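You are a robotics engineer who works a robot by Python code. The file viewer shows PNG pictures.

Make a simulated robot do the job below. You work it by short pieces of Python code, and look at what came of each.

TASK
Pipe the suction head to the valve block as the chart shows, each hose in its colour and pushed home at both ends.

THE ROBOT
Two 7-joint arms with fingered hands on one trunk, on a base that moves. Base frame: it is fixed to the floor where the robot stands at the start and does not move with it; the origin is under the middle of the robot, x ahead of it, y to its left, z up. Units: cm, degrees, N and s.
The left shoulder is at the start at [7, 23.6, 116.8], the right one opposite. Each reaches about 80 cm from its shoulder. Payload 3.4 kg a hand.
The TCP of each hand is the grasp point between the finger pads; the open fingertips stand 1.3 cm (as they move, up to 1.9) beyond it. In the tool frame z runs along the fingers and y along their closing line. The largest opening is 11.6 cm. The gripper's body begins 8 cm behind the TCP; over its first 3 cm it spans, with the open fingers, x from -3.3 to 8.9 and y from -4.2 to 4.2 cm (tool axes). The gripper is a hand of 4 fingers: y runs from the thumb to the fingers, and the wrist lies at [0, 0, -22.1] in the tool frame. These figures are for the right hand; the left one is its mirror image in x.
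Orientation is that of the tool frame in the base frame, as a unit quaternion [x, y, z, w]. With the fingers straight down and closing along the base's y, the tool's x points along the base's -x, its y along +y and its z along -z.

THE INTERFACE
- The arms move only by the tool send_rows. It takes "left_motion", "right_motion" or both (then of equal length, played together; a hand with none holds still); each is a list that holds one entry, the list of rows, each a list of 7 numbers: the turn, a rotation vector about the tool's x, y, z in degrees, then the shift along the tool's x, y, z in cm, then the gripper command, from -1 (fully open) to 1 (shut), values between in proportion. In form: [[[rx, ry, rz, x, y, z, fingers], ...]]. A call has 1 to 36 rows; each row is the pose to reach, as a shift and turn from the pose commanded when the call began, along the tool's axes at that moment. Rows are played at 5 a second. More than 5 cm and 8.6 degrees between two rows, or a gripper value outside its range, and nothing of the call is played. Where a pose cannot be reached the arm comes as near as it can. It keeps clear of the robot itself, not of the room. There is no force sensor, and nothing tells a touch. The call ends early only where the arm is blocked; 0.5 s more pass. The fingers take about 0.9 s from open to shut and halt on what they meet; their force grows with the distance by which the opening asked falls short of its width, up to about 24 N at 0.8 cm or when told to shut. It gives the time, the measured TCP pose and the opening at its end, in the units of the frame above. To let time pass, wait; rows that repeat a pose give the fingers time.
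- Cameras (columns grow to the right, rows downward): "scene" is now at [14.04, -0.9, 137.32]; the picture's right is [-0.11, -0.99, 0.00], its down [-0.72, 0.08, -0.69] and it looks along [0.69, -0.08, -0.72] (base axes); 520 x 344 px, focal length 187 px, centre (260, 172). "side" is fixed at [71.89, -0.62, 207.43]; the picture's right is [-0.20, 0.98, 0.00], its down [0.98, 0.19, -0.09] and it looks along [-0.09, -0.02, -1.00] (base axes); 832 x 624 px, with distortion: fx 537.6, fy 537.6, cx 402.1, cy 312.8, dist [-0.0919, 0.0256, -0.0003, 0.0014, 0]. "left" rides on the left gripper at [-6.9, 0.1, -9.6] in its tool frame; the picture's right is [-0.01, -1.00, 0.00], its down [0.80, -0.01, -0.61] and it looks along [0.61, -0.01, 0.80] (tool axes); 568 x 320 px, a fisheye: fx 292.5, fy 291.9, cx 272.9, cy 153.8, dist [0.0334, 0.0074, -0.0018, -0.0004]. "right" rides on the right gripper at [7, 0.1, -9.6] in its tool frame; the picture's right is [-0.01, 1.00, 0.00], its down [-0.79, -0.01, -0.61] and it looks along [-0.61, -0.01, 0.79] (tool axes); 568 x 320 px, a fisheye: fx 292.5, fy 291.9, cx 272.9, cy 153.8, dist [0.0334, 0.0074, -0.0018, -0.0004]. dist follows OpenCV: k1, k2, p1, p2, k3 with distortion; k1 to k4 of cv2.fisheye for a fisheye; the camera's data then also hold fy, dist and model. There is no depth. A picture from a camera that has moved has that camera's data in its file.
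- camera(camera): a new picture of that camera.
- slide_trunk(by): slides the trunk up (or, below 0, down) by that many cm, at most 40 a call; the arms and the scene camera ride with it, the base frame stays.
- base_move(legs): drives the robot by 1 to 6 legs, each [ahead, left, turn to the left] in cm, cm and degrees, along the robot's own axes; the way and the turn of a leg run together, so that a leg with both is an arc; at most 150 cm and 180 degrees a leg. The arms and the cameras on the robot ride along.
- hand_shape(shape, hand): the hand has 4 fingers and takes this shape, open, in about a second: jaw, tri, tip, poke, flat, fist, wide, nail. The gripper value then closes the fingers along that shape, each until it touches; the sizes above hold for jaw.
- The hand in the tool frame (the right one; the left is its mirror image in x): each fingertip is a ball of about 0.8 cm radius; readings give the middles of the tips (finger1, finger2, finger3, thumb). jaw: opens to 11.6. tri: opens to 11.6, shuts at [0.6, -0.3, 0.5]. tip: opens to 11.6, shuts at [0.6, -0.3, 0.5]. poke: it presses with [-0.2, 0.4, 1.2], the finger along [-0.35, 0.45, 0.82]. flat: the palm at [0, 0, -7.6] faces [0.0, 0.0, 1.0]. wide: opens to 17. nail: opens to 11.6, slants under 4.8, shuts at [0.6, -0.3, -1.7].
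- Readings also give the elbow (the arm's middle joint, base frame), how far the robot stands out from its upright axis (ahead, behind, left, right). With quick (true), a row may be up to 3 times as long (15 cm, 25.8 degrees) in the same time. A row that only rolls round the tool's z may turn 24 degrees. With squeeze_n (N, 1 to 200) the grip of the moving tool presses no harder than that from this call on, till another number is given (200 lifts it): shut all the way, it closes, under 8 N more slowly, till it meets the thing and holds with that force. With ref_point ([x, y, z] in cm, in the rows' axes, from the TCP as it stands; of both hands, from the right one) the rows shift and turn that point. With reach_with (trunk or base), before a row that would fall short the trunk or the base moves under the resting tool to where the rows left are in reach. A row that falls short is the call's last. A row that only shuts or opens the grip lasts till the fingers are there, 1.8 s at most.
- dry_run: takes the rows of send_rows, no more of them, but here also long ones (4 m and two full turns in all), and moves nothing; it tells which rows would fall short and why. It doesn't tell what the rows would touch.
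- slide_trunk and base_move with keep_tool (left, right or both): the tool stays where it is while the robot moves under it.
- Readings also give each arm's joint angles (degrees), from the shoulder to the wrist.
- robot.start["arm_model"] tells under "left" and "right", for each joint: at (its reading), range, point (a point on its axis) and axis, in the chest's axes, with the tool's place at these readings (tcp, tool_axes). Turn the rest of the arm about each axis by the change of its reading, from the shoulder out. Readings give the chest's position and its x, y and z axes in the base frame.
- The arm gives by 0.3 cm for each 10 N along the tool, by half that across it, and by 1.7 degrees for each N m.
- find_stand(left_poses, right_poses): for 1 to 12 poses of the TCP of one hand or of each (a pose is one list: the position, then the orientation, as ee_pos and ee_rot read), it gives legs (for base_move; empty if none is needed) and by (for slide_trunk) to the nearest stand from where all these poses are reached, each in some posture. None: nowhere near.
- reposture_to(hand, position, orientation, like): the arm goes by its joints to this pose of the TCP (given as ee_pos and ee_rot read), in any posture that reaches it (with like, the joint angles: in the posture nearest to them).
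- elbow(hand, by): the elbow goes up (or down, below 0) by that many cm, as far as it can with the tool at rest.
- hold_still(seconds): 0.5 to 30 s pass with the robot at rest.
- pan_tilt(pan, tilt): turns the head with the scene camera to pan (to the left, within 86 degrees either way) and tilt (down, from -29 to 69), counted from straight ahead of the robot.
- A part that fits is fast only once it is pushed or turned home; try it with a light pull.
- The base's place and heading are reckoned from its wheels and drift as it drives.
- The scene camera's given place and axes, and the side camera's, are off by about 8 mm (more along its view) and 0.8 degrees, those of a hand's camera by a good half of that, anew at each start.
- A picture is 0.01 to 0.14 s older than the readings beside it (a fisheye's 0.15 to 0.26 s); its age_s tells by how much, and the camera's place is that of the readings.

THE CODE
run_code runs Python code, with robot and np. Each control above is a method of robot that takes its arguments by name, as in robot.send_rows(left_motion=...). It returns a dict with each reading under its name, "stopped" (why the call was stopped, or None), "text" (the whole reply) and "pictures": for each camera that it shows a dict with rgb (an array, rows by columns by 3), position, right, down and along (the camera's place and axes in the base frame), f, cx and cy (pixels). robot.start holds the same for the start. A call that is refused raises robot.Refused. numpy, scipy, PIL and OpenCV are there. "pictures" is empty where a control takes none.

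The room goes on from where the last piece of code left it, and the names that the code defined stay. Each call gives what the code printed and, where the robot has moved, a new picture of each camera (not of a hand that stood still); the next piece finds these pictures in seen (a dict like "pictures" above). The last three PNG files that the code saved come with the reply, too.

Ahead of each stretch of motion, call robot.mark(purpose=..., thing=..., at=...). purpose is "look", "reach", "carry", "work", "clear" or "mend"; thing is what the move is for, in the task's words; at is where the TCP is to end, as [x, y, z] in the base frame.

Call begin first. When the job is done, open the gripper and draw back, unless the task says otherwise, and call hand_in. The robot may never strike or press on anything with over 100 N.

Request:
begin()

```text
The code runs in /workdir/runs/start0.
time_s: 0.0
left_ee_pos: [48.48, 24.64, 119.61]
left_ee_rot: [0.0, 1.0, 0.0, -0.001]
left_gripper_width: 11.59
left_shape: jaw
left_fingertips: [[-1.9, 6.55, 0.49], [1.88, 6.58, 0.49], [1.97, -6.63, 0.42], [-1.95, -6.65, 0.49]]
left_joint angles: [120.6, 43.2, -88.8, 79.5, -70.8, 115.2, -49.1]
left_elbow: [25.79, 40.33, 127.97]
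right_ee_pos: [27.67, -6.4, 126.31]
right_ee_rot: [0.0, 1.0, 0.0, 0.0]
right_gripper_width: 11.58
right_shape: jaw
right_fingertips: [[1.91, 6.55, 0.54], [-1.96, 6.55, 0.53], [-1.92, -6.59, 0.51], [1.91, -6.61, 0.52]]
right_joint angles: [128.7, 25.8, -68.9, 100.4, 135.8, -115.1, 2.2]
right_elbow: [26.51, -33.0, 134.02]
trunk travel left (down, up): [-67.5, 26.5]
robot x, y, heading: [0.04, -0.01, -0.2]
stands out: [57.9, 26.3, 46.8, 39.9]
chest position: [0.26, 0.08, 116.95]
chest axes: [[1.0, 0.0, -0.0025], [0.0, 1.0, -0.0006], [0.0025, 0.0006, 1.0]]
head pan, tilt: [-6.4, 46.3]
at 0 s; pictures: scene, right, left, side
```

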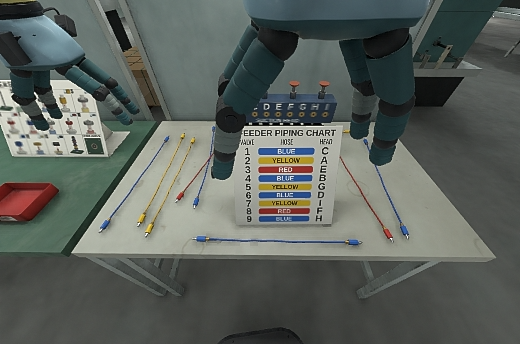

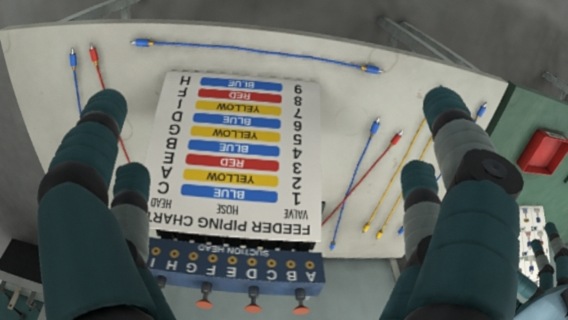

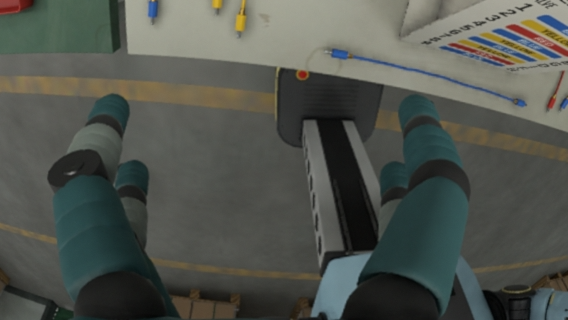

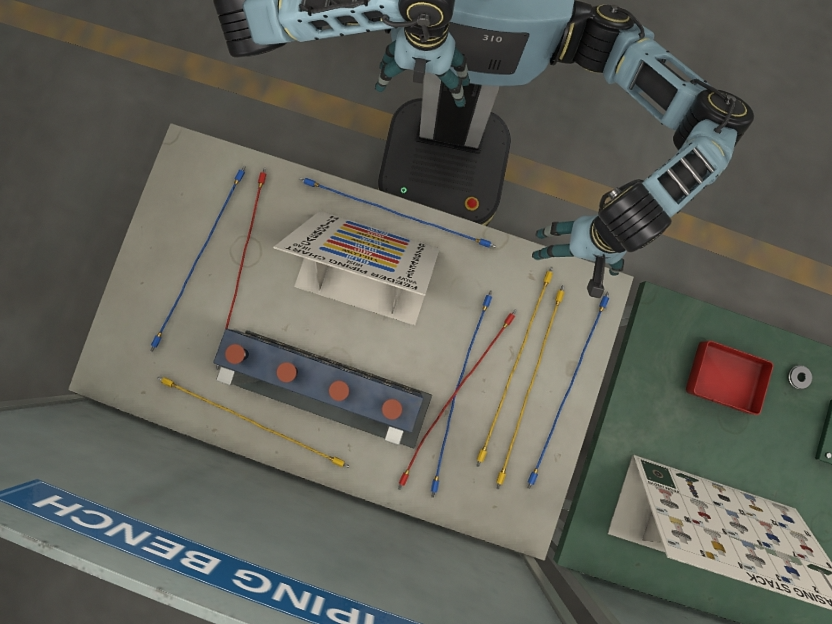

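```python
from PIL import Image
import cv2, json
print(robot.start.keys())
P=robot.start['pictures']
for k,v in P.items():
    print(k,{a:(b if a!='rgb' else b.shape) for a,b in v.items()})
print(json.dumps(robot.start['arm_model'],default=str))
def up(pic,box,s,name):
    im=Image.fromarray(np.asarray(pic['rgb']).astype(np.uint8))
    if box: im=im.crop(box)
    im=im.resize((int(im.width*s),int(im.height*s)),Image.LANCZOS)
    im.save(name)
up(P['scene'],(130,60,430,260),4,'a.png')
up(P['side'],(60,110,660,570),2.4,'b.png')
up(P['right'],(120,40,400,320),4,'c.png')
```

```text
dict_keys(['stopped', 'text', 'time_s', 'left_ee_pos', 'left_ee_rot', 'left_gripper_width', 'left_shape', 'left_fingertips', 'left_joint angles', 'left_elbow', 'right_ee_pos', 'right_ee_rot', 'right_gripper_width', 'right_shape', 'right_fingertips', 'right_joint angles', 'right_elbow', 'trunk travel left (down, up)', 'robot x, y, heading', 'stands out', 'chest position', 'chest axes', 'head pan, tilt', 'pictures', 'arm_model'])
scene {'position': array([ 14.04,  -0.9 , 137.32]), 'right': array([-1.113e-01, -9.938e-01,  8.000e-04]), 'down': array([-0.72  ,  0.0801, -0.6894]), 'along': array([ 0.685 , -0.0773, -0.7244]), 'f': 186.7, 'cx': 260.0, 'cy': 172.0, 'age_s': 0.095, 'rgb': (344, 520, 3)}
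right {'position': array([ 20.82,  -6.32, 135.92]), 'right': array([0.0108, 1.    , 0.0018]), 'down': array([ 0.7957, -0.0097,  0.6057]), 'along': array([ 0.6056, -0.0052, -0.7957]), 'f': 292.5, 'cx': 272.9, 'cy': 153.8, 'fy': 291.9, 'dist': array([ 0.0334,  0.0074, -0.0018, -0.0004]), 'model': 'fisheye', 'age_s': 0.25, 'rgb': (320, 568, 3)}
left {'position': array([ 55.46,  24.8 , 129.18]), 'right': array([ 0.0104, -1.    ,  0.0016]), 'down': array([-0.7942, -0.0072,  0.6075]), 'along': array([-0.6075, -0.0075, -0.7942]), 'f': 292.5, 'cx': 272.9, 'cy': 153.8, 'fy': 291.9, 'dist': array([ 0.0334,  0.0074, -0.0018, -0.0004]), 'model': 'fisheye', 'age_s': 0.235, 'rgb': (320, 568, 3)}
side {'position': array([ 71.89,  -0.62, 207.43]), 'right': array([-0.1957,  0.9807,  0.    ]), 'down': array([ 0.9768,  0.1949, -0.0887]), 'along': array([-0.087 , -0.0174, -0.9961]), 'f': 537.6, 'cx': 402.1, 'cy': 312.8, 'fy': 537.6, 'dist': array([-0.0919,  0.0256, -0.0003,  0.0014,  0.    ]), 'model': 'radial', 'age_s': 0.11, 'rgb': (624, 832, 3)}
{"left": {"at": [120.58, 43.2, -88.83, 79.51, -70.8, 115.22, -49.1], "range": [[-66.0, 170.0], [-23.0, 147.0], [-147.0, 147.0], [2.0, 144.0], [-164.0, 164.0], [-115.0, 115.0], [-172.0, 172.0]], "point": [[6.7, 16.85, 0.04], [6.7, 23.54, 0.04], [11.84, 29.16, 3.1], [25.5, 40.17, 11.29], [33.59, 36.73, 16.31], [47.67, 24.51, 25.16], [47.69, 24.51, 19.66]], "axis": [[0.0, -1.0, -0.0006], [-0.5109, -0.0005, 0.8596], [-0.6266, -0.6844, -0.3728], [0.5229, -0.0144, -0.8523], [-0.6823, 0.5922, -0.4286], [0.6545, 0.7561, 0.0028], [-0.004, -0.0003, 1.0]], "slides": [false, false, false, false, false, false, false], "tcp": [47.76, 24.51, 3.01], "tool_axes": [[-1.0, -0.0003, -0.004], [-0.0003, 1.0, 0.0003], [0.004, 0.0003, -1.0]]}, "right": {"at": [128.71, 25.85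, -68.92, 100.43, 135.82, -115.11, 2.24], "range": [[-66.0, 170.0], [-23.0, 147.0], [-147.0, 147.0], [2.0, 144.0], [-164.0, 164.0], [-115.0, 115.0], [-172.0, 172.0]], "point": [[6.7, -16.98, 0.02], [6.7, -23.67, 0.01], [12.45, -27.25, 4.64], [26.13, -33.2, 16.98], [27.79, -25.21, 22.98], [27.02, -6.54, 31.75], [27.05, -6.54, 26.25]], "axis": [[0.0, -1.0, -0.0006], [0.6274, 0.0004, -0.7787], [0.7008, -0.4363, 0.5644], [-0.7075, -0.3241, 0.628], [-0.0373, 0.9045, 0.4248], [0.9992, 0.0392, 0.0041], [0.0041, 0.0006, -1.0]], "slides": [false, false, false, false, false, false, false], "tcp": [27.11, -6.53, 9.61], "tool_axes": [[-1.0, -0.0002, -0.0041], [-0.0002, 1.0, 0.0006], [0.0041, 0.0006, -1.0]]}}
at 0 s; pictures: a.png, b.png, c.png
```

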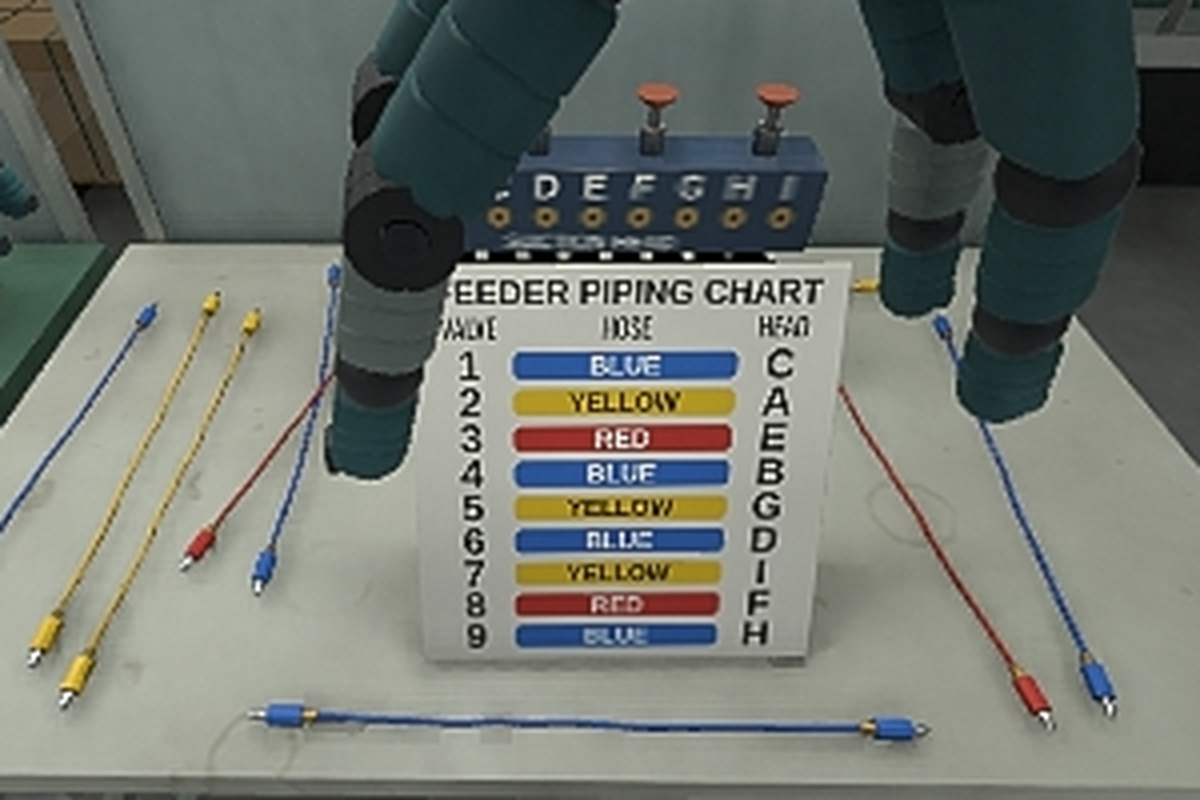

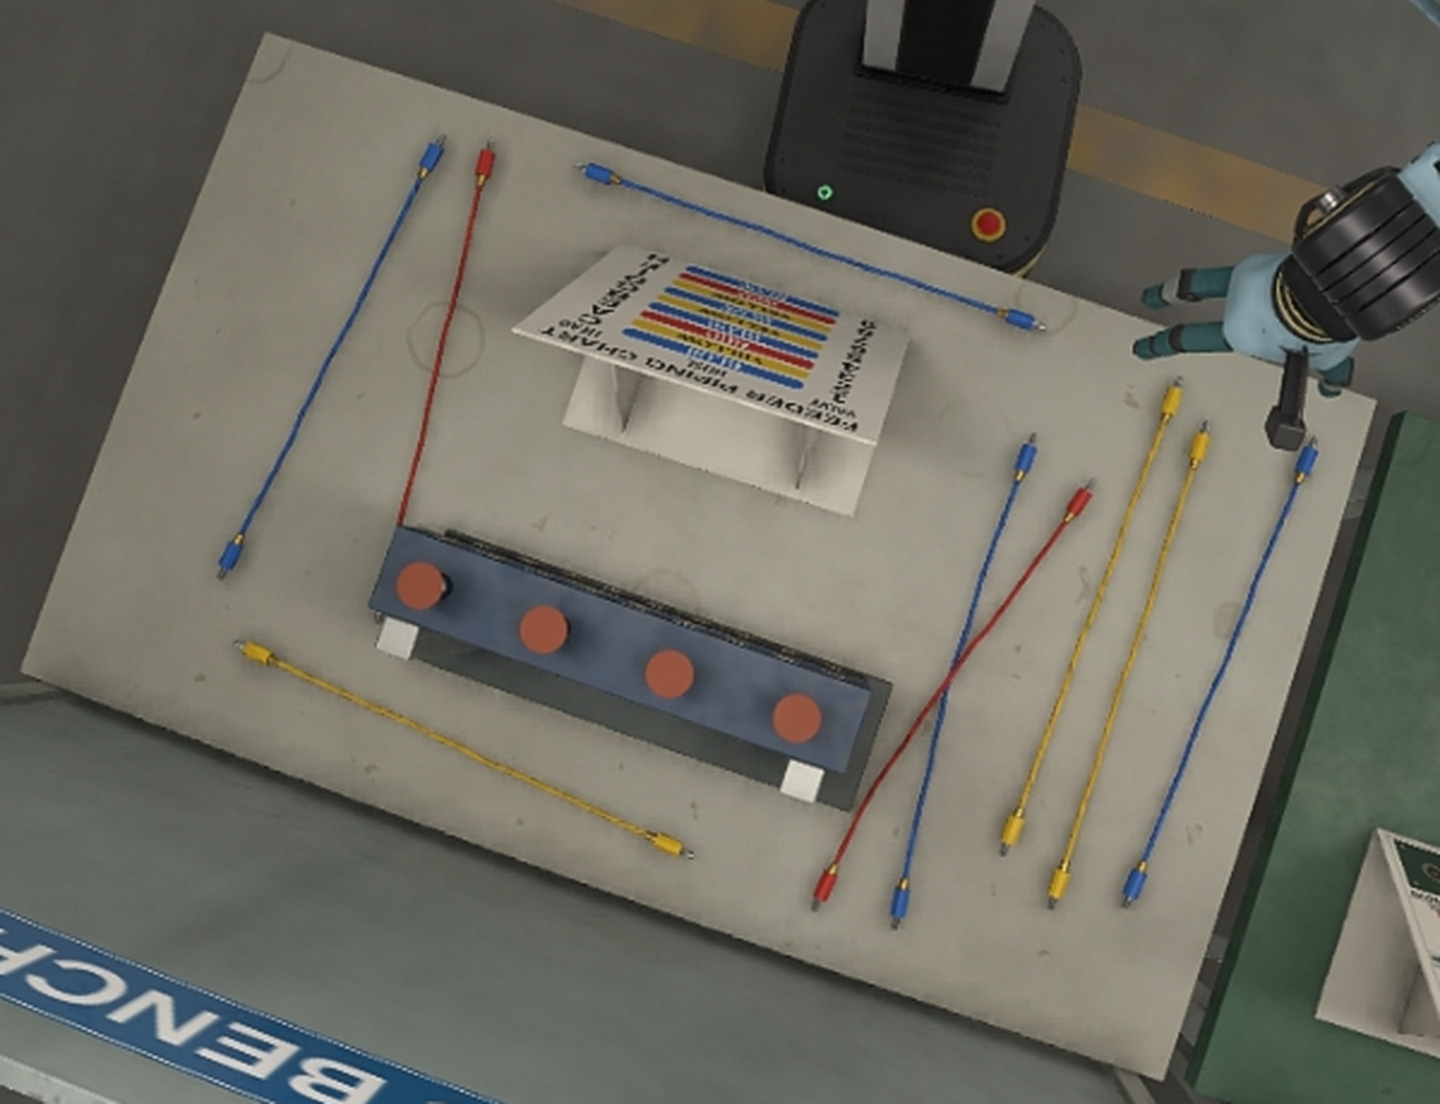

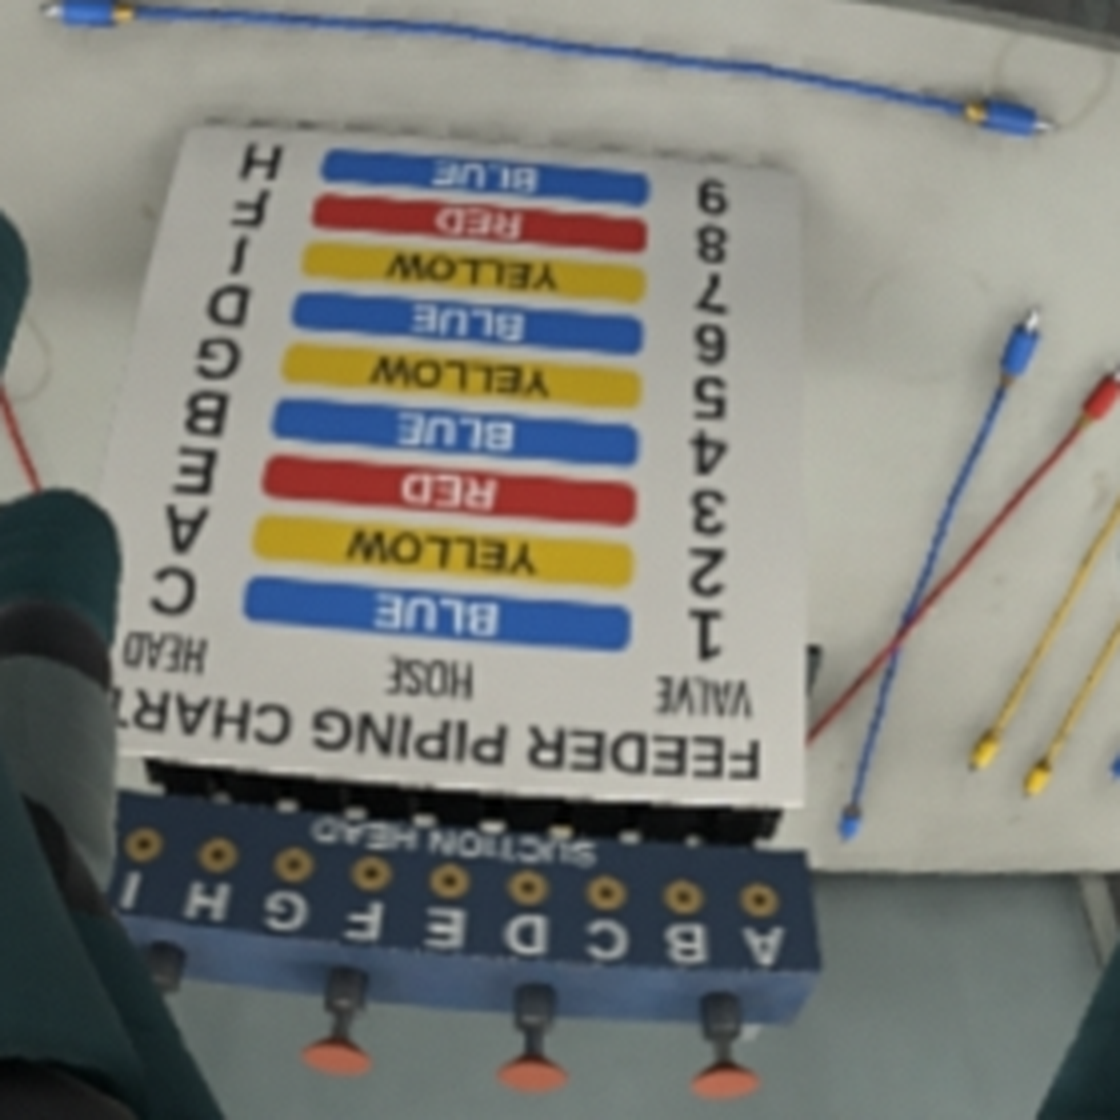

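```python
from scipy.spatial.transform import Rotation as Rot
from scipy.optimize import least_squares
np.set_printoptions(precision=2,suppress=True,linewidth=160)
def camR(c): return np.array([c['right'],c['down'],c['along']],float).T
def Kof(c): return np.array([[c['f'],0,c['cx']],[0,c.get('fy',c['f']),c['cy']],[0,0,1.]])
def ray(c,uv):
    uv=np.array(uv,float).reshape(-1,1,2)
    m=c.get('model')
    if m=='fisheye': n=cv2.fisheye.undistortPoints(uv,Kof(c),np.array(c['dist'],float))
    elif m=='radial': n=cv2.undistortPoints(uv,Kof(c),np.array(c['dist'],float))
    else: n=cv2.undistortPoints(uv,Kof(c),None)
    n=n.reshape(-1,2); d=np.c_[n,np.ones(len(n))]@camR(c).T
    d/=np.linalg.norm(d,axis=1)[:,None]
    return d[0] if len(d)==1 else d
def proj(c,X):
    X=np.array(X,float).reshape(-1,3)
    Xc=(X-np.array(c['position']))@camR(c)
    m=c.get('model')
    if m=='fisheye':
        r=np.hypot(Xc[:,0],Xc[:,1]); th=np.arctan2(r,Xc[:,2]); k=c['dist']
        td=th*(1+k[0]*th**2+k[1]*th**4+k[2]*th**6+k[3]*th**8)
        s=td/np.maximum(r,1e-9)
        uv=np.c_[c['f']*Xc[:,0]*s+c['cx'],c['fy']*Xc[:,1]*s+c['cy']]
    else:
        uv,_=cv2.projectPoints(Xc,np.zeros(3),np.zeros(3),Kof(c),np.array(c['dist'],float) if m=='radial' else None)
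        uv=uv.reshape(-1,2)
    return uv[0] if len(uv)==1 else uv
def onz(c,uv,z):
    d=ray(c,uv); p=np.array(c['position'])
    return p+d*((z-p[2])/d[...,2])[...,None]
def tri(*obs):
    A=np.zeros((3,3));b=np.zeros(3)
    for c,uv in obs:
        d=ray(c,uv);M=np.eye(3)-np.outer(d,d);A+=M;b+=M@np.array(c['position'])
    X=np.linalg.solve(A,b)
    return X,[np.round(proj(c,X)-uv,1) for c,uv in obs]
def sa(x,y): return (130+x/4-.5+.125,60+y/4-.5+.125)
def sb(x,y): return (60+x/2.4-.5+.2,110+y/2.4-.5+.2)
def sc(x,y): return (120+x/4-.5+.125,40+y/4-.5+.125)
S,T,Rr,Ll=P['scene'],P['side'],P['right'],P['left']
items={
'blue front L':[(S,sa(285,715)),(T,sb(1019,321)),(Rr,sc(1008,118))],
'blue front R':[(S,sa(895,729)),(T,sb(599,174)),(Rr,sc(88,12))],
'blue L near':[(S,sa(264,567)),(T,sb(1026,460)),(Rr,sc(1020,353))],
'red R near':[(S,sa(1030,693)),(T,sb(485,163))],
'blue R near':[(S,sa(1098,680)),(T,sb(432,157))],
'yel1 far':[(S,sa(252,322)),(T,sb(1012,829)),(Rr,sc(987,748))],
'yel2 far':[(S,sa(212,304)),(T,sb(1058,884)),(Rr,sc(1039,775))],
'cup3':[(S,sa(657,93)),(T,sb(544,630)),(Rr,sc(337,1057))],
'cup4':[(S,sa(778,93)),(T,sb(420,586))],
'cup2':[(T,sb(669,674)),(Rr,sc(532,1075))],
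'cup1':[(T,sb(797,718)),(Rr,sc(725,1082))],
'chart top R':[(S,sa(852,263)),(T,sb(513,329))],
'chart top L':[(T,sb(875,443)),(Rr,sc(803,806))],
'chart bot L':[(S,sa(424,657)),(T,sb(912,340)),(Rr,sc(803,175))],
'chart bot R':[(S,sa(806,657)),(T,sb(617,247)),(Rr,sc(190,127))],
'head top front R':[(S,sa(828,171)),(T,sb(401,527))],
'head top front L':[(T,sb(869,687)),(Rr,sc(821,970))],
'I':[(S,sa(780,217)),(Rr,sc(144,844))],
'D':[(S,sa(546,217)),(Rr,sc(528,887))],
'table nr':[(S,(495,260)),(T,(171,123))],
'table nl':[(S,(72,253)),(T,sb(1377,400))],
'table fl':[(S,sa(130,244)),(T,sb(1162,1079))],
}
for k,v in items.items(): print(k,*tri(*v))
```

```text
blue front L [40.76 13.59 81.8 ] [array([ 2.5, -0.7]), array([2. , 0.1]), array([ 1.3, -0.5])]
blue front R [ 34.19 -31.34  82.42] [array([-0. , -0.1]), array([-1.6, -1.1]), array([2.2, 0.2])]
blue L near [54.4  16.61 82.38] [array([ 2.4, -0.5]), array([1.6, 0.2]), array([ 1.9, -0.5])]
red R near [ 35.52 -42.45  82.99] [array([-0.5, -0.1]), array([-0.4, -0.4])]
blue R near [ 35.88 -47.94  83.25] [array([-1. , -0.2]), array([-0.8, -0.8])]
yel1 far [89.5  21.85 82.9 ] [array([2.5, 0.5]), array([2. , 0.1]), array([2.1, 0.9])]
yel2 far [93.8  27.23 82.74] [array([2.5, 0.8]), array([2.1, 0.1]), array([2. , 1.2])]
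cup3 [ 77.99 -20.37 111.87] [array([1.9, 1.1]), array([0.1, 0.1]), array([2.9, 2. ])]
cup4 [ 76.68 -29.95 112.36] [array([ 0.5, -0.1]), array([0.7, 0.4])]
cup2 [ 79.3  -10.87 111.49] [array([-1.1, -0.3]), array([ 1., -0.])]
cup1 [ 80.62  -0.92 111.47] [array([-1. , -0.1]), array([ 0.8, -0. ])]
chart top R [ 55.84 -28.41 109.03] [array([-0.1,  0. ]), array([-0.1, -0.1])]
chart top L [ 59.1    0.93 108.68] [array([-0.4, -0. ]), array([ 0.5, -0. ])]
chart bot L [44.66  3.32 81.09] [array([1.1, 0. ]), array([0.9, 0.2]), array([0.7, 0.1])]
chart bot R [ 41.11 -27.77  81.16] [array([0.9, 0.1]), array([-0.,  0.]), array([1.3, 0.2])]
head top front R [ 72.69 -34.2  107.16] [array([ 0.1, -0. ]), array([0.1, 0.1])]
head top front L [ 77.63   4.19 106.46] [array([-0.4, -0. ]), array([ 0.3, -0. ])]
I [ 69.28 -29.91 104.71] [array([1.8, 0.6]), array([2.7, 1.5])]
D [ 85.08 -11.9   96.78] [array([1. , 1.1]), array([1.5, 1.9])]
table nr [ 25.18 -69.19  81.5 ] [array([-2. , -0.5]), array([-0.8, -1.3])]
table nl [40.85 50.75 81.21] [array([ 3.5, -1.2]), array([ 2.9, -1.4])]
table fl [110.04  41.07  82.71] [array([ 2., -0.]), array([ 4.3, -0.2])]
at 0 s; pictures: none, as the robot has not moved
```

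```python
pl={'bR near':(432,157),'bR far':(231,553),'rR near':(485,163),'bF R':(599,174),'bF L':(1019,321),'yB R':(257,654),'yB L':(667,843),
'b1 near':(1026,460),'b1 far':(900,902),'r1 near':(1079,502),'r1 far':(825,886),'y1 near':(1171,400),'y1 far':(1012,829),'y2 near':(1201,446),'y2 far':(1058,884),'b2 near':(1306,462),'b2 far':(1135,885)}
for k,v in pl.items(): print(k,onz(T,sb(*v),82.3))
for k,v,z in [('stand rear R',(563,424),81.8),('stand rear L',(852,515),81.8),('gusset R',(624,433),81.8),('gusset L',(801,491),81.8),('plate FL',(892,683),82.5),('plate BL',(850,811),82.5),('tab nr',(266,33),81.5),('tab nl',(1377,400),81.5),('tab fl',(1162,1079),81.5),('tab fr',(21,668),81.5),('black L',(866,676),97),('black R',(447,532),97),('head BL',(842,771),106.5),('head BR',(369,606),106.5)]:
    print(k,onz(T,sb(*v),z))
print('estop',tri((T,sb(988,224)),(Ll,(302,74))))
print('col foot',tri((T,sb(1003,92)),(Ll,(303,120))),tri((T,sb(862,66)),(Ll,(352,120))))
print('base front',tri((T,(487,222)),(Ll,(281,68))), onz(S,(260,329),25))
up(T,(190,200,470,470),5,'a.png')
up(T,(340,0,660,260),4,'b.png')
up(T,(460,260,640,340),8,'c.png')
```

```text
bR near [ 35.77 -48.07  82.3 ]
bR far [ 78.8  -58.89  82.3 ]
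rR near [ 35.4  -42.58  82.3 ]
bF R [ 34.37 -30.93  82.3 ]
bF L [40.96 13.07 82.3 ]
yB R [ 87.93 -54.02  82.3 ]
yB L [ 97.42 -10.67  82.3 ]
b1 near [54.42 16.24 82.3 ]
b1 far [98.51 12.29 82.3 ]
r1 near [57.45 22.08 82.3 ]
r1 far [98.41  4.97 82.3 ]
y1 near [45.74 29.25 82.3 ]
y1 far [89.64 21.5  82.3 ]
y2 near [49.66 32.95 82.3 ]
y2 far [93.95 26.84 82.3 ]
b2 near [49.15 43.54 82.3 ]
b2 far [92.67 34.16 82.3 ]
stand rear R [ 59.75 -29.08  81.8 ]
stand rear L [62.99  0.61 81.8 ]
gusset R [ 59.45 -22.95  81.8 ]
gusset L [61.66 -4.74 81.8 ]
plate FL [78.17  7.51 82.5 ]
plate BL [90.92  5.91 82.5 ]
tab nr [ 25.62 -68.98  81.5 ]
tab nl [41.4  49.97 81.5 ]
tab fl [110.63  40.5   81.5 ]
tab fr [ 94.53 -78.23  81.5 ]
black L [77.29  4.28 97.  ]
black R [ 72.38 -33.56  97.  ]
head BL [ 84.37   3.46 106.5 ]
head BR [ 79.29 -35.6  106.5 ]
estop (array([12.08, 12.67, 20.24]), [array([-0.1,  0.1]), array([-0.1,  0.1])])
col foot (array([-7.8 , 11.14, 22.52]), [array([ 0.2, -0.2]), array([ 0.1, -0.2])]) (array([ -7.76, -10.4 ,  21.92]), [array([-0.1,  0.1]), array([-0. ,  0.1])])
base front (array([16.5 , 20.22, 21.29]), [array([ 3.3, -3.7]), array([ 2.3, -3.8])]) [20.89 -1.76 25.  ]
at 0 s; pictures: a.png, b.png, c.png
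```

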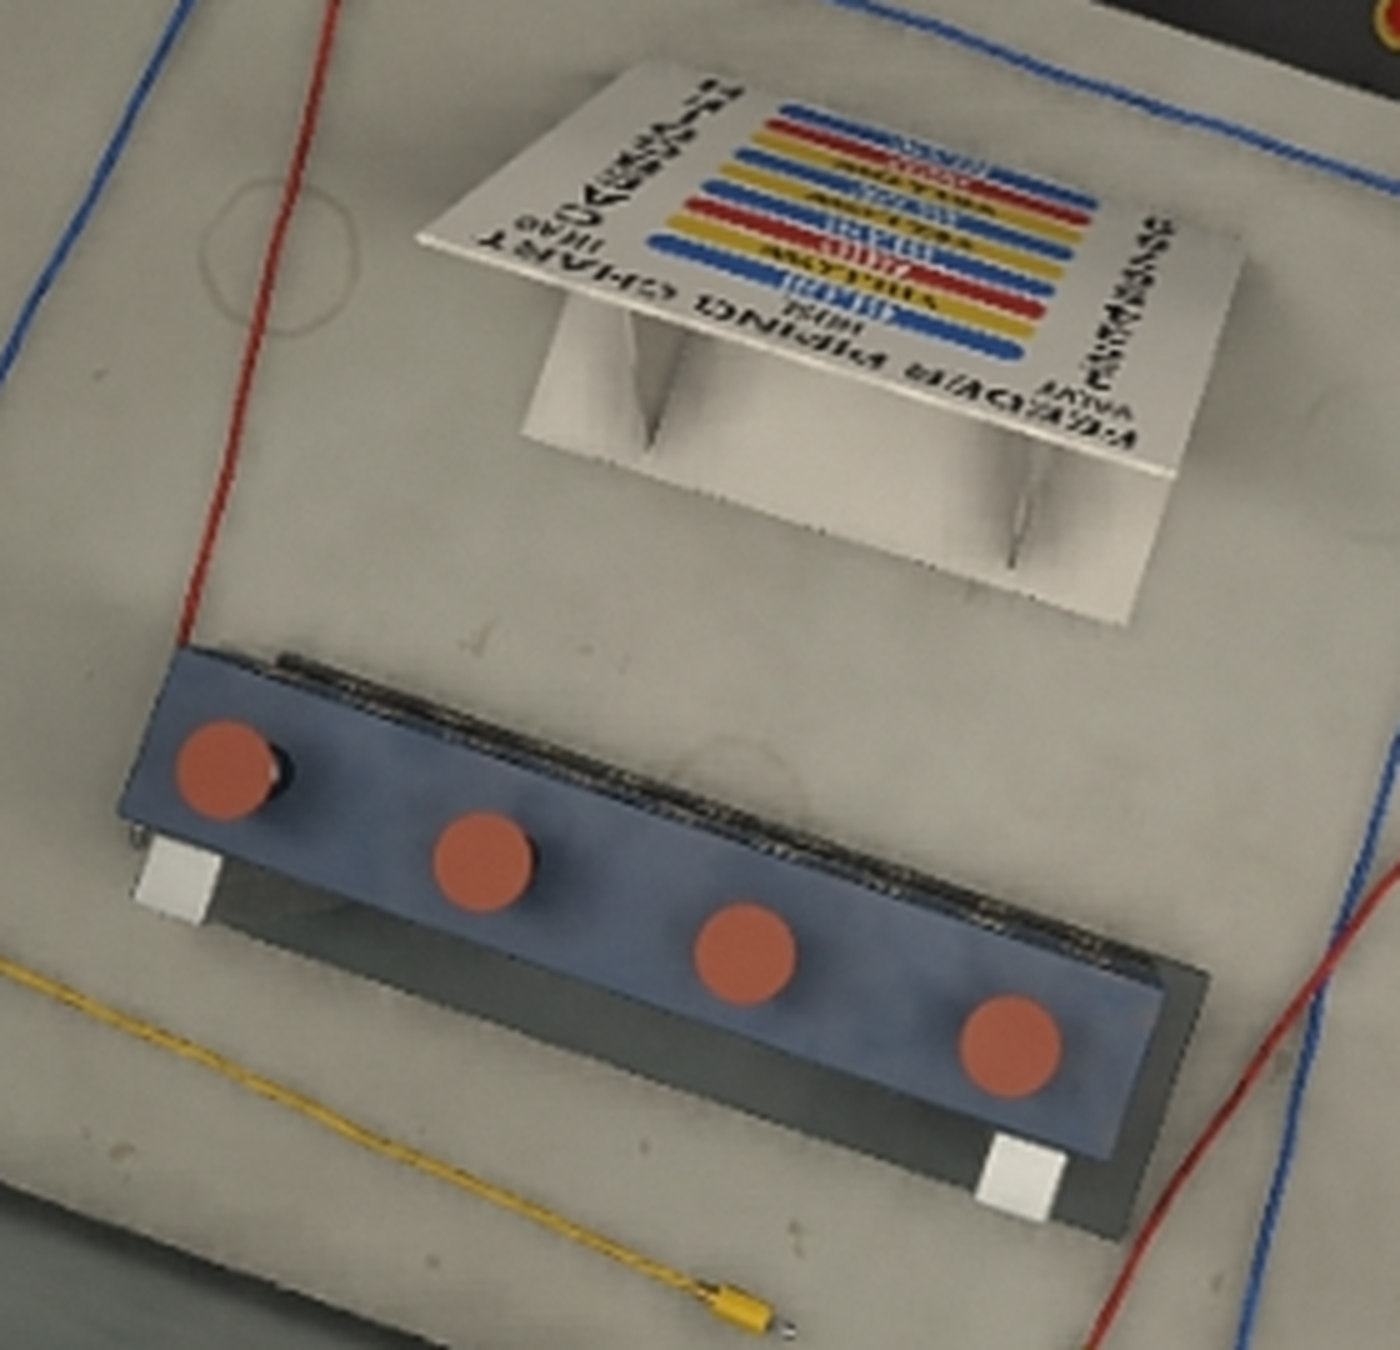

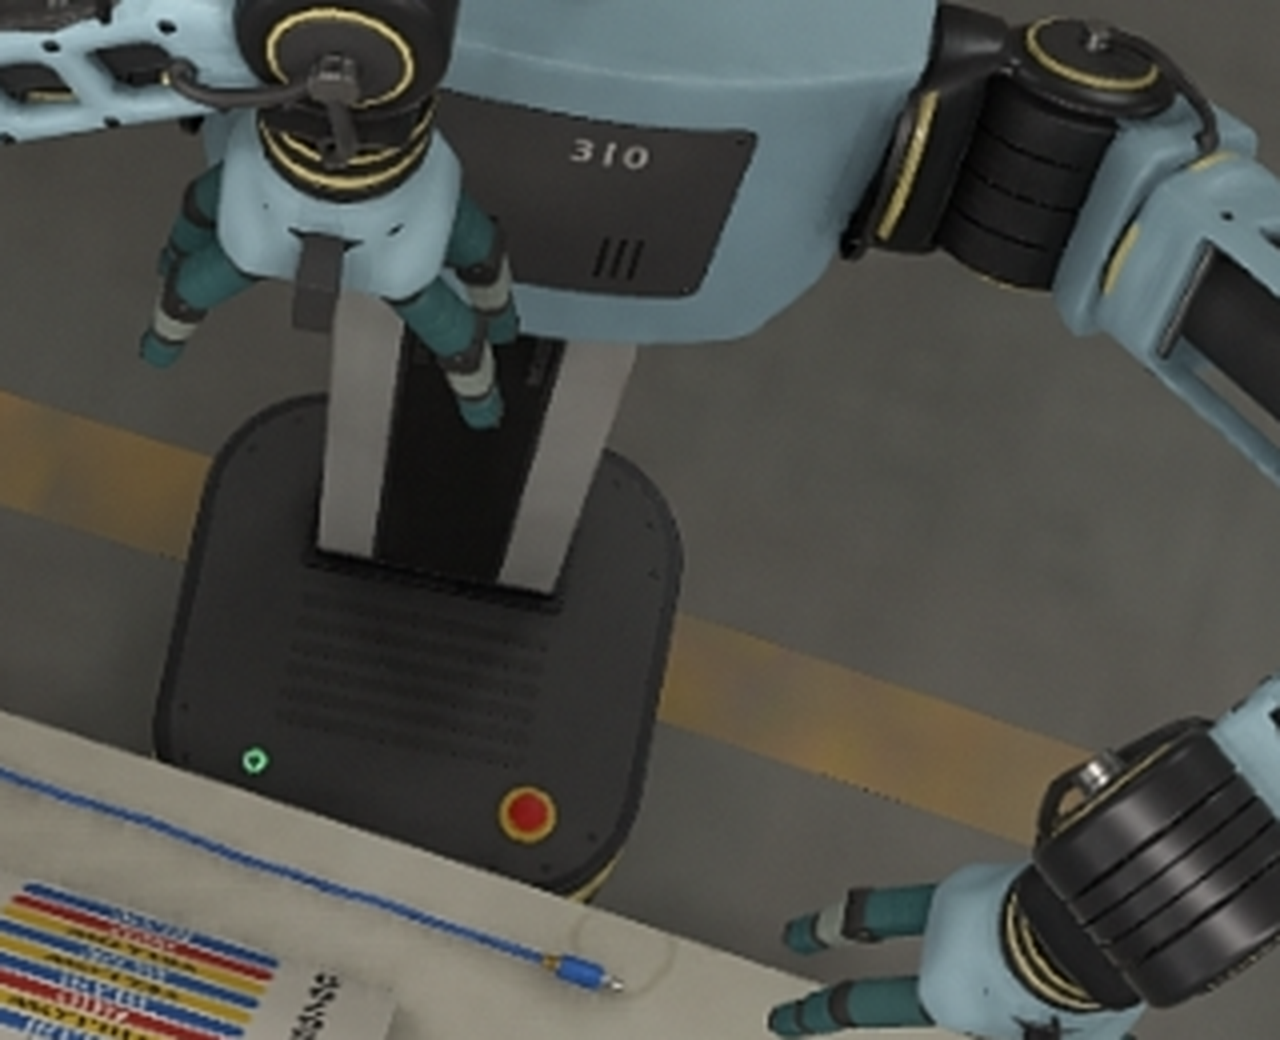

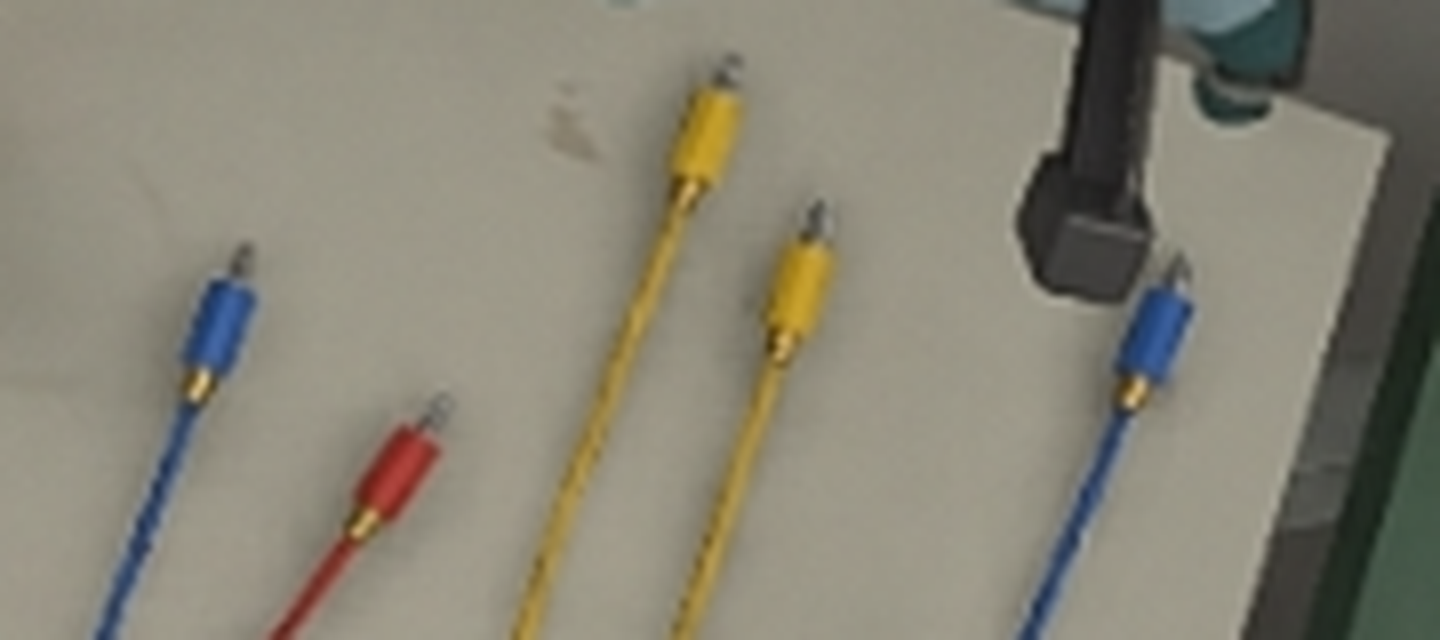

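```python
A0=np.radians(-7.5)
U=np.array([np.cos(A0),np.sin(A0),0]);V=np.array([-np.sin(A0),np.cos(A0),0]);Z=np.array([0,0,1.])
def uvz(X): X=np.array(X);return np.stack([X@U,X@V,X@Z],-1)
def W(u,v,z): return u*U+v*V+z*Z
def onu(c,uv,u):
    d=ray(c,uv);p=np.array(c['position']);return p+d*((u-p@U)/(d@U))[...,None]
for k,v in pl.items(): print(k,uvz(onz(T,sb(*v),82.3)))
for n,p in zip('ABCDEFGHI',[(759,899),(683,896),(606,892),(528,887),(450,881),(371,873),(293,865),(218,855),(144,844)]):
    print(n,uvz(onu(Rr,sc(*p),76.4)))
robot.mark(purpose='reach',thing='hose plug',at=[89.6,21.5,82.3])
r=robot.hand_shape(shape='tip',hand='left')
print(r['text'])
```

```text
bR near [ 41.74 -42.99  82.3 ]
bR far [ 85.81 -48.1   82.3 ]
rR near [ 40.65 -37.59  82.3 ]
bF R [ 38.11 -26.18  82.3 ]
bF L [38.9 18.3 82.3]
yB R [ 94.23 -42.08  82.3 ]
yB L [97.98  2.13 82.3 ]
b1 near [51.83 23.2  82.3 ]
b1 far [96.06 25.04 82.3 ]
r1 near [54.08 29.39 82.3 ]
r1 far [96.92 17.77 82.3 ]
y1 near [41.53 34.97 82.3 ]
y1 far [86.07 33.02 82.3 ]
y2 near [44.93 39.15 82.3 ]
y2 far [89.64 38.87 82.3 ]
b2 near [43.04 49.58 82.3 ]
b2 far [87.42 45.96 82.3 ]
A [ 76.4   11.19 102.07]
B [ 76.4    6.96 102.07]
C [ 76.4    2.75 102.09]
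D [ 76.4   -1.46 102.11]
E [ 76.4   -5.65 102.14]
F [ 76.4   -9.92 102.13]
G [ 76.4  -14.18 102.18]
H [ 76.4  -18.36 102.15]
I [ 76.4  -22.6  102.12]
time_s: 0.9
left_ee_pos: [48.5, 24.62, 119.65]
left_ee_rot: [0.0, 1.0, -0.001, -0.001]
left_gripper_width: 11.59
left_shape: tip
left_fingertips: [[-1.9, 6.55, 0.49], [1.88, 6.58, 0.49], [1.97, -6.63, 0.42], [-1.95, -6.65, 0.49]]
left_joint angles: [120.6, 43.1, -88.8, 79.3, -70.8, 115.3, -49.2]
left_elbow: [25.77, 40.24, 128.2]
right_ee_pos: [27.69, -6.41, 126.28]
right_ee_rot: [0.0, 1.0, -0.001, 0.0]
right_gripper_width: 11.58
right_shape: jaw
right_fingertips: [[1.91, 6.55, 0.54], [-1.96, 6.55, 0.53], [-1.92, -6.59, 0.51], [1.91, -6.61, 0.52]]
right_joint angles: [128.7, 25.9, -68.9, 100.4, 135.8, -115.1, 2.2]
right_elbow: [26.55, -33.13, 133.62]
trunk travel left (down, up): [-67.5, 26.5]
robot x, y, heading: [0.04, -0.01, -0.2]
stands out: [58.0, 26.3, 46.7, 39.9]
chest position: [0.26, 0.08, 116.95]
chest axes: [[1.0, 0.0, -0.0025], [0.0, 1.0, -0.0006], [0.0025, 0.0006, 1.0]]
head pan, tilt: [-6.4, 46.3]
at 1 s; pictures: scene, side
```

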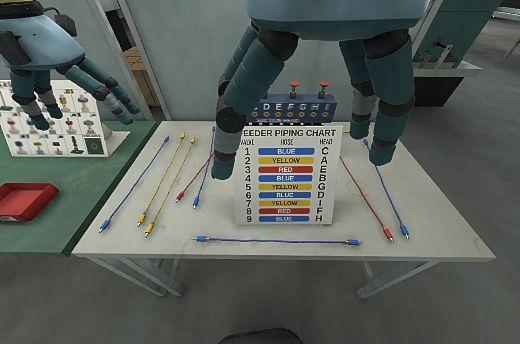

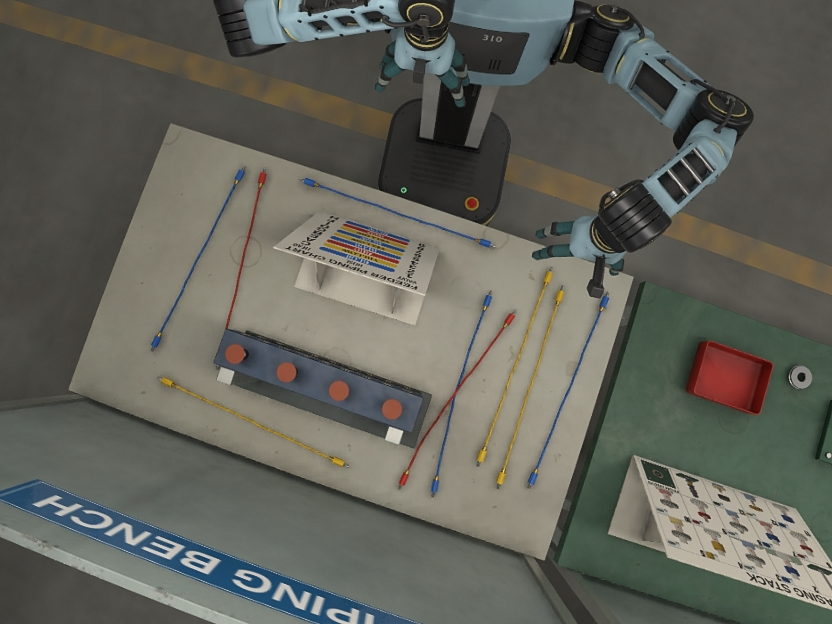

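```python
AM=robot.start['arm_model']
def fk(hand,q,full=False):
    m=AM[hand];Rm=np.eye(3);t=np.zeros(3);pts=[]
    for i in range(7):
        a=np.array(m['axis'][i]);a=a/np.linalg.norm(a);p=np.array(m['point'][i])
        pts.append(Rm@p+t)
        Ri=Rot.from_rotvec(a*np.radians(q[i]-m['at'][i])).as_matrix()
        t=t+Rm@(p-Ri@p);Rm=Rm@Ri
    P_=Rm@np.array(m['tcp'])+t;Rt=Rm@np.array(m['tool_axes']).T
    return (P_,Rt,pts) if full else (P_,Rt)
def ori(hand,yaw,tilt,roll=0):
    a=A0+np.radians(yaw);f=np.array([np.cos(a),np.sin(a),0]);t=np.radians(tilt)
    z=-Z*np.cos(t)+f*np.sin(t);x=(f*np.cos(t)+Z*np.sin(t))*(1 if hand=='left' else -1)
    R_=np.array([x,np.cross(z,x),z]).T
    return Rot.from_rotvec(f*np.radians(roll)).as_matrix()@R_
def ik(hand,p,R_,chest,q0,head=A0,w=0.002):
    C=Rot.from_euler('z',head).as_matrix()
    pc=C.T@(np.array(p)-chest);Rc=C.T@R_
    rg=np.array(AM[hand]['range']);q0=np.clip(q0,rg[:,0]+.01,rg[:,1]-.01)
    def f(q):
        P_,Rt=fk(hand,q)
        return np.r_[P_-pc,20*Rot.from_matrix(Rt@Rc.T).as_rotvec(),w*(q-q0)]
    s=least_squares(f,q0,bounds=(rg[:,0],rg[:,1]))
    return s.x,np.linalg.norm(s.fun[:6]),uvz(C@fk(hand,s.x,True)[2][3]+chest)
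for h in ('left','right'):
    P_,Rt,pts=fk(h,AM[h]['at'],True);print(h,np.linalg.norm(pts[3]-pts[1]),np.linalg.norm(pts[5]-pts[3]))
qL=np.array(r['left_joint angles']);qR=np.array(r['right_joint angles'])
for cz in (117,127):
  ch=W(31,-5,cz);print('chest',cz)
  for name,h,p,yaw,tl in [('v1','left',W(74,11,88),0,12),('v5','left',W(74,-5.6,88),0,12),('v9','left',W(74,-22,88),0,12),('A','left',W(74,11,102),0,12),('y1far','left',W(86,33,82.3),0,12),('b1far','left',W(96,25,82.3),0,12),('b2far','left',W(87.4,46,82.3),0,12),('b1near','left',W(52,23,82.3),180,12),('y1near','left',W(41.5,35,82.3),180,12),('y1near-','left',W(41.5,35,82.3),-179,12),
    ('v9','right',W(74,-22,88),0,12),('v5','right',W(74,-5.6,88),0,12),('bRfar','right',W(86,-48,82.3),0,12),('yBR','right',W(94,-42,82.3),-95,12),('rRnear','right',W(41,-37.6,82.3),180,12),('bFR','right',W(38,-26,82.3),-90,12)]:
    q0=(qL+[0,0,0,0,0,0,180-(name[-1]=='-')*300]) if h=='left' else qR
    print(name,h,*ik(h,p,ori(h,yaw,tl),ch,q0))
```

```text
left 27.505624879286056 30.481492745598928
right 27.501394510097118 30.490992112425598
chest 117
v1 left [  89.57   51.06 -103.76  121.22 -109.27   74.49  163.75] 0.0017854513708744411 [ 57.05  38.07 116.27]
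v5 left [ 130.04  -10.08 -142.01  102.86  -58.9    33.85  172.  ] 0.006768598814857159 [ 59.5   12.01 132.49]
v9 left [  76.03  -17.51  -89.13   64.   -115.93   86.99  172.  ] 0.004025608725432628 [ 62.2    7.58 111.05]
A left [106.14  52.08 -94.8  121.61 -88.48  87.39 159.39] 0.001239855349641396 [ 56.07  38.36 122.17]
y1far left [  84.75   59.16 -106.45   80.26  -94.15   57.93  113.59] 0.0011179224567704853 [ 53.94  40.62 114.78]
b1far left [  80.44   29.52 -100.83   44.11  -87.94   61.78  105.88] 0.0017872266416371172 [ 62.46  29.57 112.39]
b2far left [  79.28   57.4  -100.57   51.99  -80.78   59.25   83.21] 0.0015704237991128155 [ 54.42  40.07 113.39]
b1near left [  87.15   89.92 -121.95  144.   -108.58   76.91  -33.78] 0.028736751647818796 [ 40.09  45.89 115.42]
y1near left [  61.38  128.83 -109.17  144.   -109.66   63.47  -72.15] 0.5814190051045639 [ 24.02  41.54 123.4 ]
y1near- left [  90.97  140.09 -125.97  144.   -117.03   83.17  -80.24] 0.5399221554972803 [ 18.24  37.87 114.98]
v9 right [  93.05   52.26 -107.58  121.69   71.84  -72.4   -16.89] 0.0018040731251136872 [ 56.62 -48.63 117.19]
v5 right [  94.35   17.83 -107.36  104.61   77.66  -73.07   -0.29] 0.0012795114757755282 [ 64.56 -34.44 118.26]
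bRfar right [  83.51   61.47 -105.08   74.11   89.7   -57.63  -76.07] 0.001666617427106372 [ 53.01 -51.38 114.54]
yBR right [  78.76   14.36 -108.82   11.61   96.6   -74.65    4.68] 0.5814460434087312 [ 64.18 -32.82 110.88]
rRnear right [  85.93   61.68 -147.    144.     55.66  -77.64 -172.  ] 10.130963131767091 [ 51.85 -52.01 113.62]
bFR right [  46.79   27.58 -123.99  144.     41.77 -115.    130.28] 6.3981159692944445 [ 55.12 -39.22  98.54]
chest 127
v1 left [  76.7    46.63 -107.64  112.44 -122.32   65.5   165.79] 0.0021380701522953007 [ 57.72  36.55 121.48]
v5 left [  63.15   16.29  -92.17   94.37 -128.44   80.85  172.  ] 0.003013879153415858 [ 61.82  23.47 114.79]
v9 left [  72.66  -22.27 -106.64   52.39 -109.38   70.51  172.  ] 0.0024738607967356007 [ 60.64   5.64 119.07]
A left [  94.55   52.01 -101.47  122.79 -103.33   78.09  162.63] 0.0016284572359785785 [ 56.73  38.37 128.04]
y1far left [  71.95   50.28 -106.82   66.22  -93.33   46.06  110.25] 0.0012033876048757007 [ 56.08  37.83 120.24]
b1far left [ 67.26  12.29 -98.63  11.59 -81.09  52.54  89.05] 0.6081612828019445 [ 62.76  21.6  116.14]
b2far left [ 63.38  41.26 -92.55  24.42 -74.48  52.44  68.52] 0.007574291397423154 [ 57.74  34.44 116.93]
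b1near left [  91.82   69.48 -147.    128.94 -117.14   53.8   -24.04] 0.0040297118260441064 [ 48.82  43.62 125.03]
y1near left [  54.91  106.86 -120.42  130.32 -124.96   47.62  -54.57] 0.004934417001056189 [ 32.3   45.44 129.06]
y1near- left [  92.1   122.38 -147.    130.21 -127.93   63.22  -67.99] 0.0042860089078845 [ 24.47  42.48 124.12]
v9 right [  82.68   46.75 -114.55  112.9    59.67  -61.72  -13.07] 0.002125019562763408 [ 58.02 -46.81 123.24]
v5 right [  83.45   13.85 -114.31   96.15   67.01  -64.95    1.39] 0.0015891697196758435 [ 64.58 -32.68 122.81]
bRfar right [  70.34   51.81 -105.07   59.04   93.23  -45.87  -81.34] 0.0022848970614550474 [ 55.43 -48.45 119.93]
yBR right [  68.86   13.98 -108.96   11.44   96.06  -60.83    7.25] 2.7191885585136815 [ 62.75 -32.64 116.4 ]
rRnear right [  65.83   75.34 -147.    139.83   19.47  -65.5  -172.  ] 5.725243426898456 [ 44.42 -54.73 121.37]
bFR right [  42.99   51.14 -131.12  142.43   12.99  -91.16  112.84] 0.004616069982324682 [ 49.2  -48.6  111.97]
at 1 s; pictures: none, as the robot has not moved
```

```python
last=r
LOG=[]   # pictures with readings
def note_r(r):
    global last
    last=r; return r
def base_to(u,v,head=-7.5,**kw):
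    x,y,h=last['robot x, y, heading'];d=(W(u,v,0)-[x,y,0])[:2];th=head-h
    a=-np.radians(h+th/2);d=np.array([[np.cos(a),-np.sin(a)],[np.sin(a),np.cos(a)]])@d/np.sinc(np.radians(th/2)/np.pi)
    r=note_r(robot.base_move(legs=[[float(d[0]),float(d[1]),float(th)]],**kw));sync('left');sync('right');return r
CMD={}
GRIP={'left':-1.,'right':-1.}
def pose(h,r=None):
    r=r or last
    return np.array(r[h+'_ee_pos'],float),Rot.from_quat(r[h+'_ee_rot']).as_matrix()
def sync(h): CMD[h]=pose(h)
def show(r=None,hs=('left','right')):
    r=r or last
    print('t',r['time_s'],'stopped',r['stopped'],'base',r['robot x, y, heading'],'chest',uvz(r['chest position']))
    for h in hs:
        p,R_=pose(h,r)
        print(h,'uvz',uvz(p),'err',uvz(p-CMD[h][0]),np.degrees(uvz(Rot.from_matrix(R_@CMD[h][1].T).as_rotvec())),'w',r[h+'_gripper_width'],'elbow',uvz(r[h+'_elbow']),'q',r[h+'_joint angles'])
        print('   tips',r[h+'_fingertips'])
robot.mark(purpose='reach',thing='hoses and valve block',at=W(79,20,119.6).tolist())
r=base_to(31,-5)
show()
print(r['text'])
```

```text
t 3.7 stopped None base [29.48, -8.8, -7.7] chest [ 30.82  -4.84 116.69]
left uvz [ 79.    19.45 119.46] err [0. 0. 0.] [0. 0. 0.] w 11.59 elbow [ 56.28  35.23 127.72] q [120.5, 43.1, -88.8, 79.4, -70.8, 115.2, -49.1]
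   tips [[-1.9, 6.55, 0.49], [1.88, 6.58, 0.49], [1.97, -6.63, 0.42], [-1.95, -6.65, 0.49]]
right uvz [ 58.26 -11.39 126.26] err [0. 0. 0.] [0. 0. 0.] w 11.58 elbow [ 56.76 -38.25 133.61] q [128.7, 25.8, -68.9, 100.3, 135.8, -115.2, 2.2]
   tips [[1.91, 6.55, 0.54], [-1.96, 6.55, 0.53], [-1.92, -6.59, 0.51], [1.91, -6.61, 0.52]]
time_s: 3.7
left_ee_pos: [80.86, 8.97, 119.46]
left_ee_rot: [0.067, 0.998, -0.001, -0.003]
left_gripper_width: 11.59
left_shape: tip
left_fingertips: [[-1.9, 6.55, 0.49], [1.88, 6.58, 0.49], [1.97, -6.63, 0.42], [-1.95, -6.65, 0.49]]
left_joint angles: [120.5, 43.1, -88.8, 79.4, -70.8, 115.2, -49.1]
left_elbow: [60.4, 27.58, 127.72]
right_ee_pos: [56.27, -18.9, 126.26]
right_ee_rot: [0.067, 0.998, -0.001, -0.002]
right_gripper_width: 11.58
right_shape: jaw
right_fingertips: [[1.91, 6.55, 0.54], [-1.96, 6.55, 0.53], [-1.92, -6.59, 0.51], [1.91, -6.61, 0.52]]
right_joint angles: [128.7, 25.8, -68.9, 100.3, 135.8, -115.2, 2.2]
right_elbow: [51.28, -45.33, 133.61]
trunk travel left (down, up): [-67.5, 26.5]
robot x, y, heading: [29.48, -8.8, -7.7]
stands out: [58.1, 26.3, 46.7, 39.9]
chest position: [29.92, -8.82, 116.69]
chest axes: [[0.991, -0.1335, -0.0033], [0.1335, 0.9911, -0.0004], [0.0034, -0.0001, 1.0]]
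head pan, tilt: [-6.4, 46.3]
at 4 s; pictures: scene, right, left, side
```

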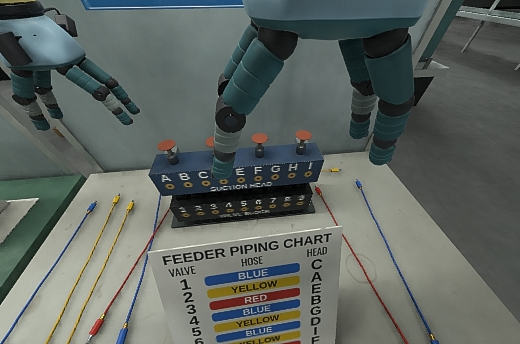

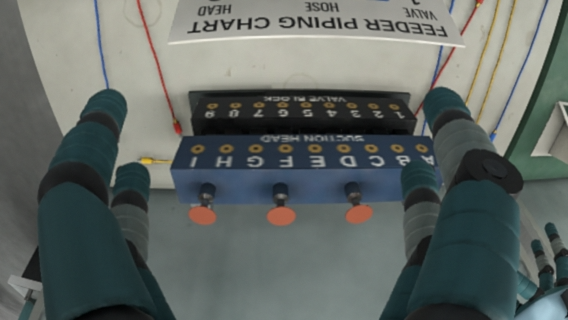

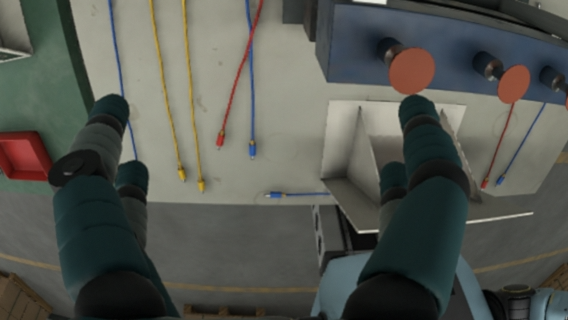

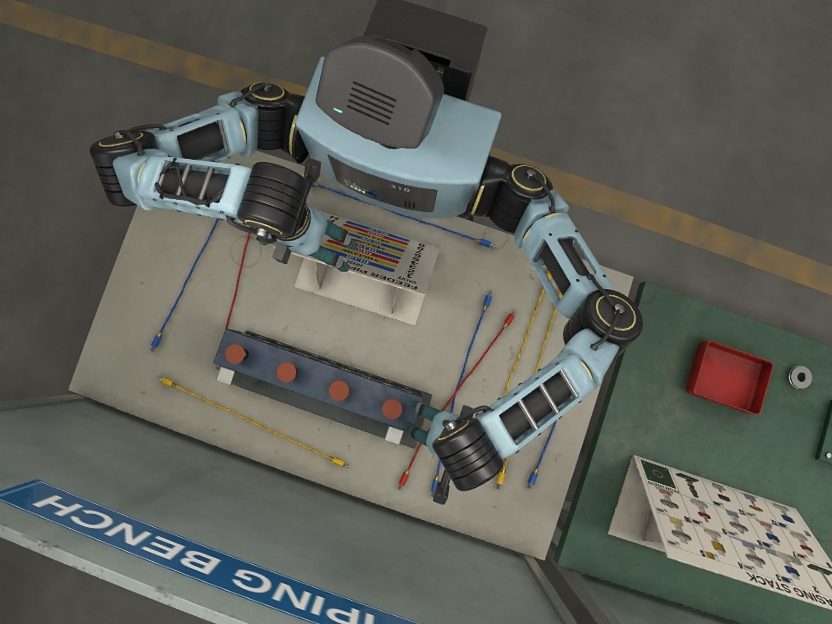

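```python
P1=dict(seen)
up(P1['scene'],(140,120,340,240),7,'a.png')
up(P1['right'],(160,70,450,230),5,'b.png')
up(P1['left'],(270,0,568,240),4.5,'c.png')
```

```text
at 4 s; pictures: a.png, b.png, c.png
```

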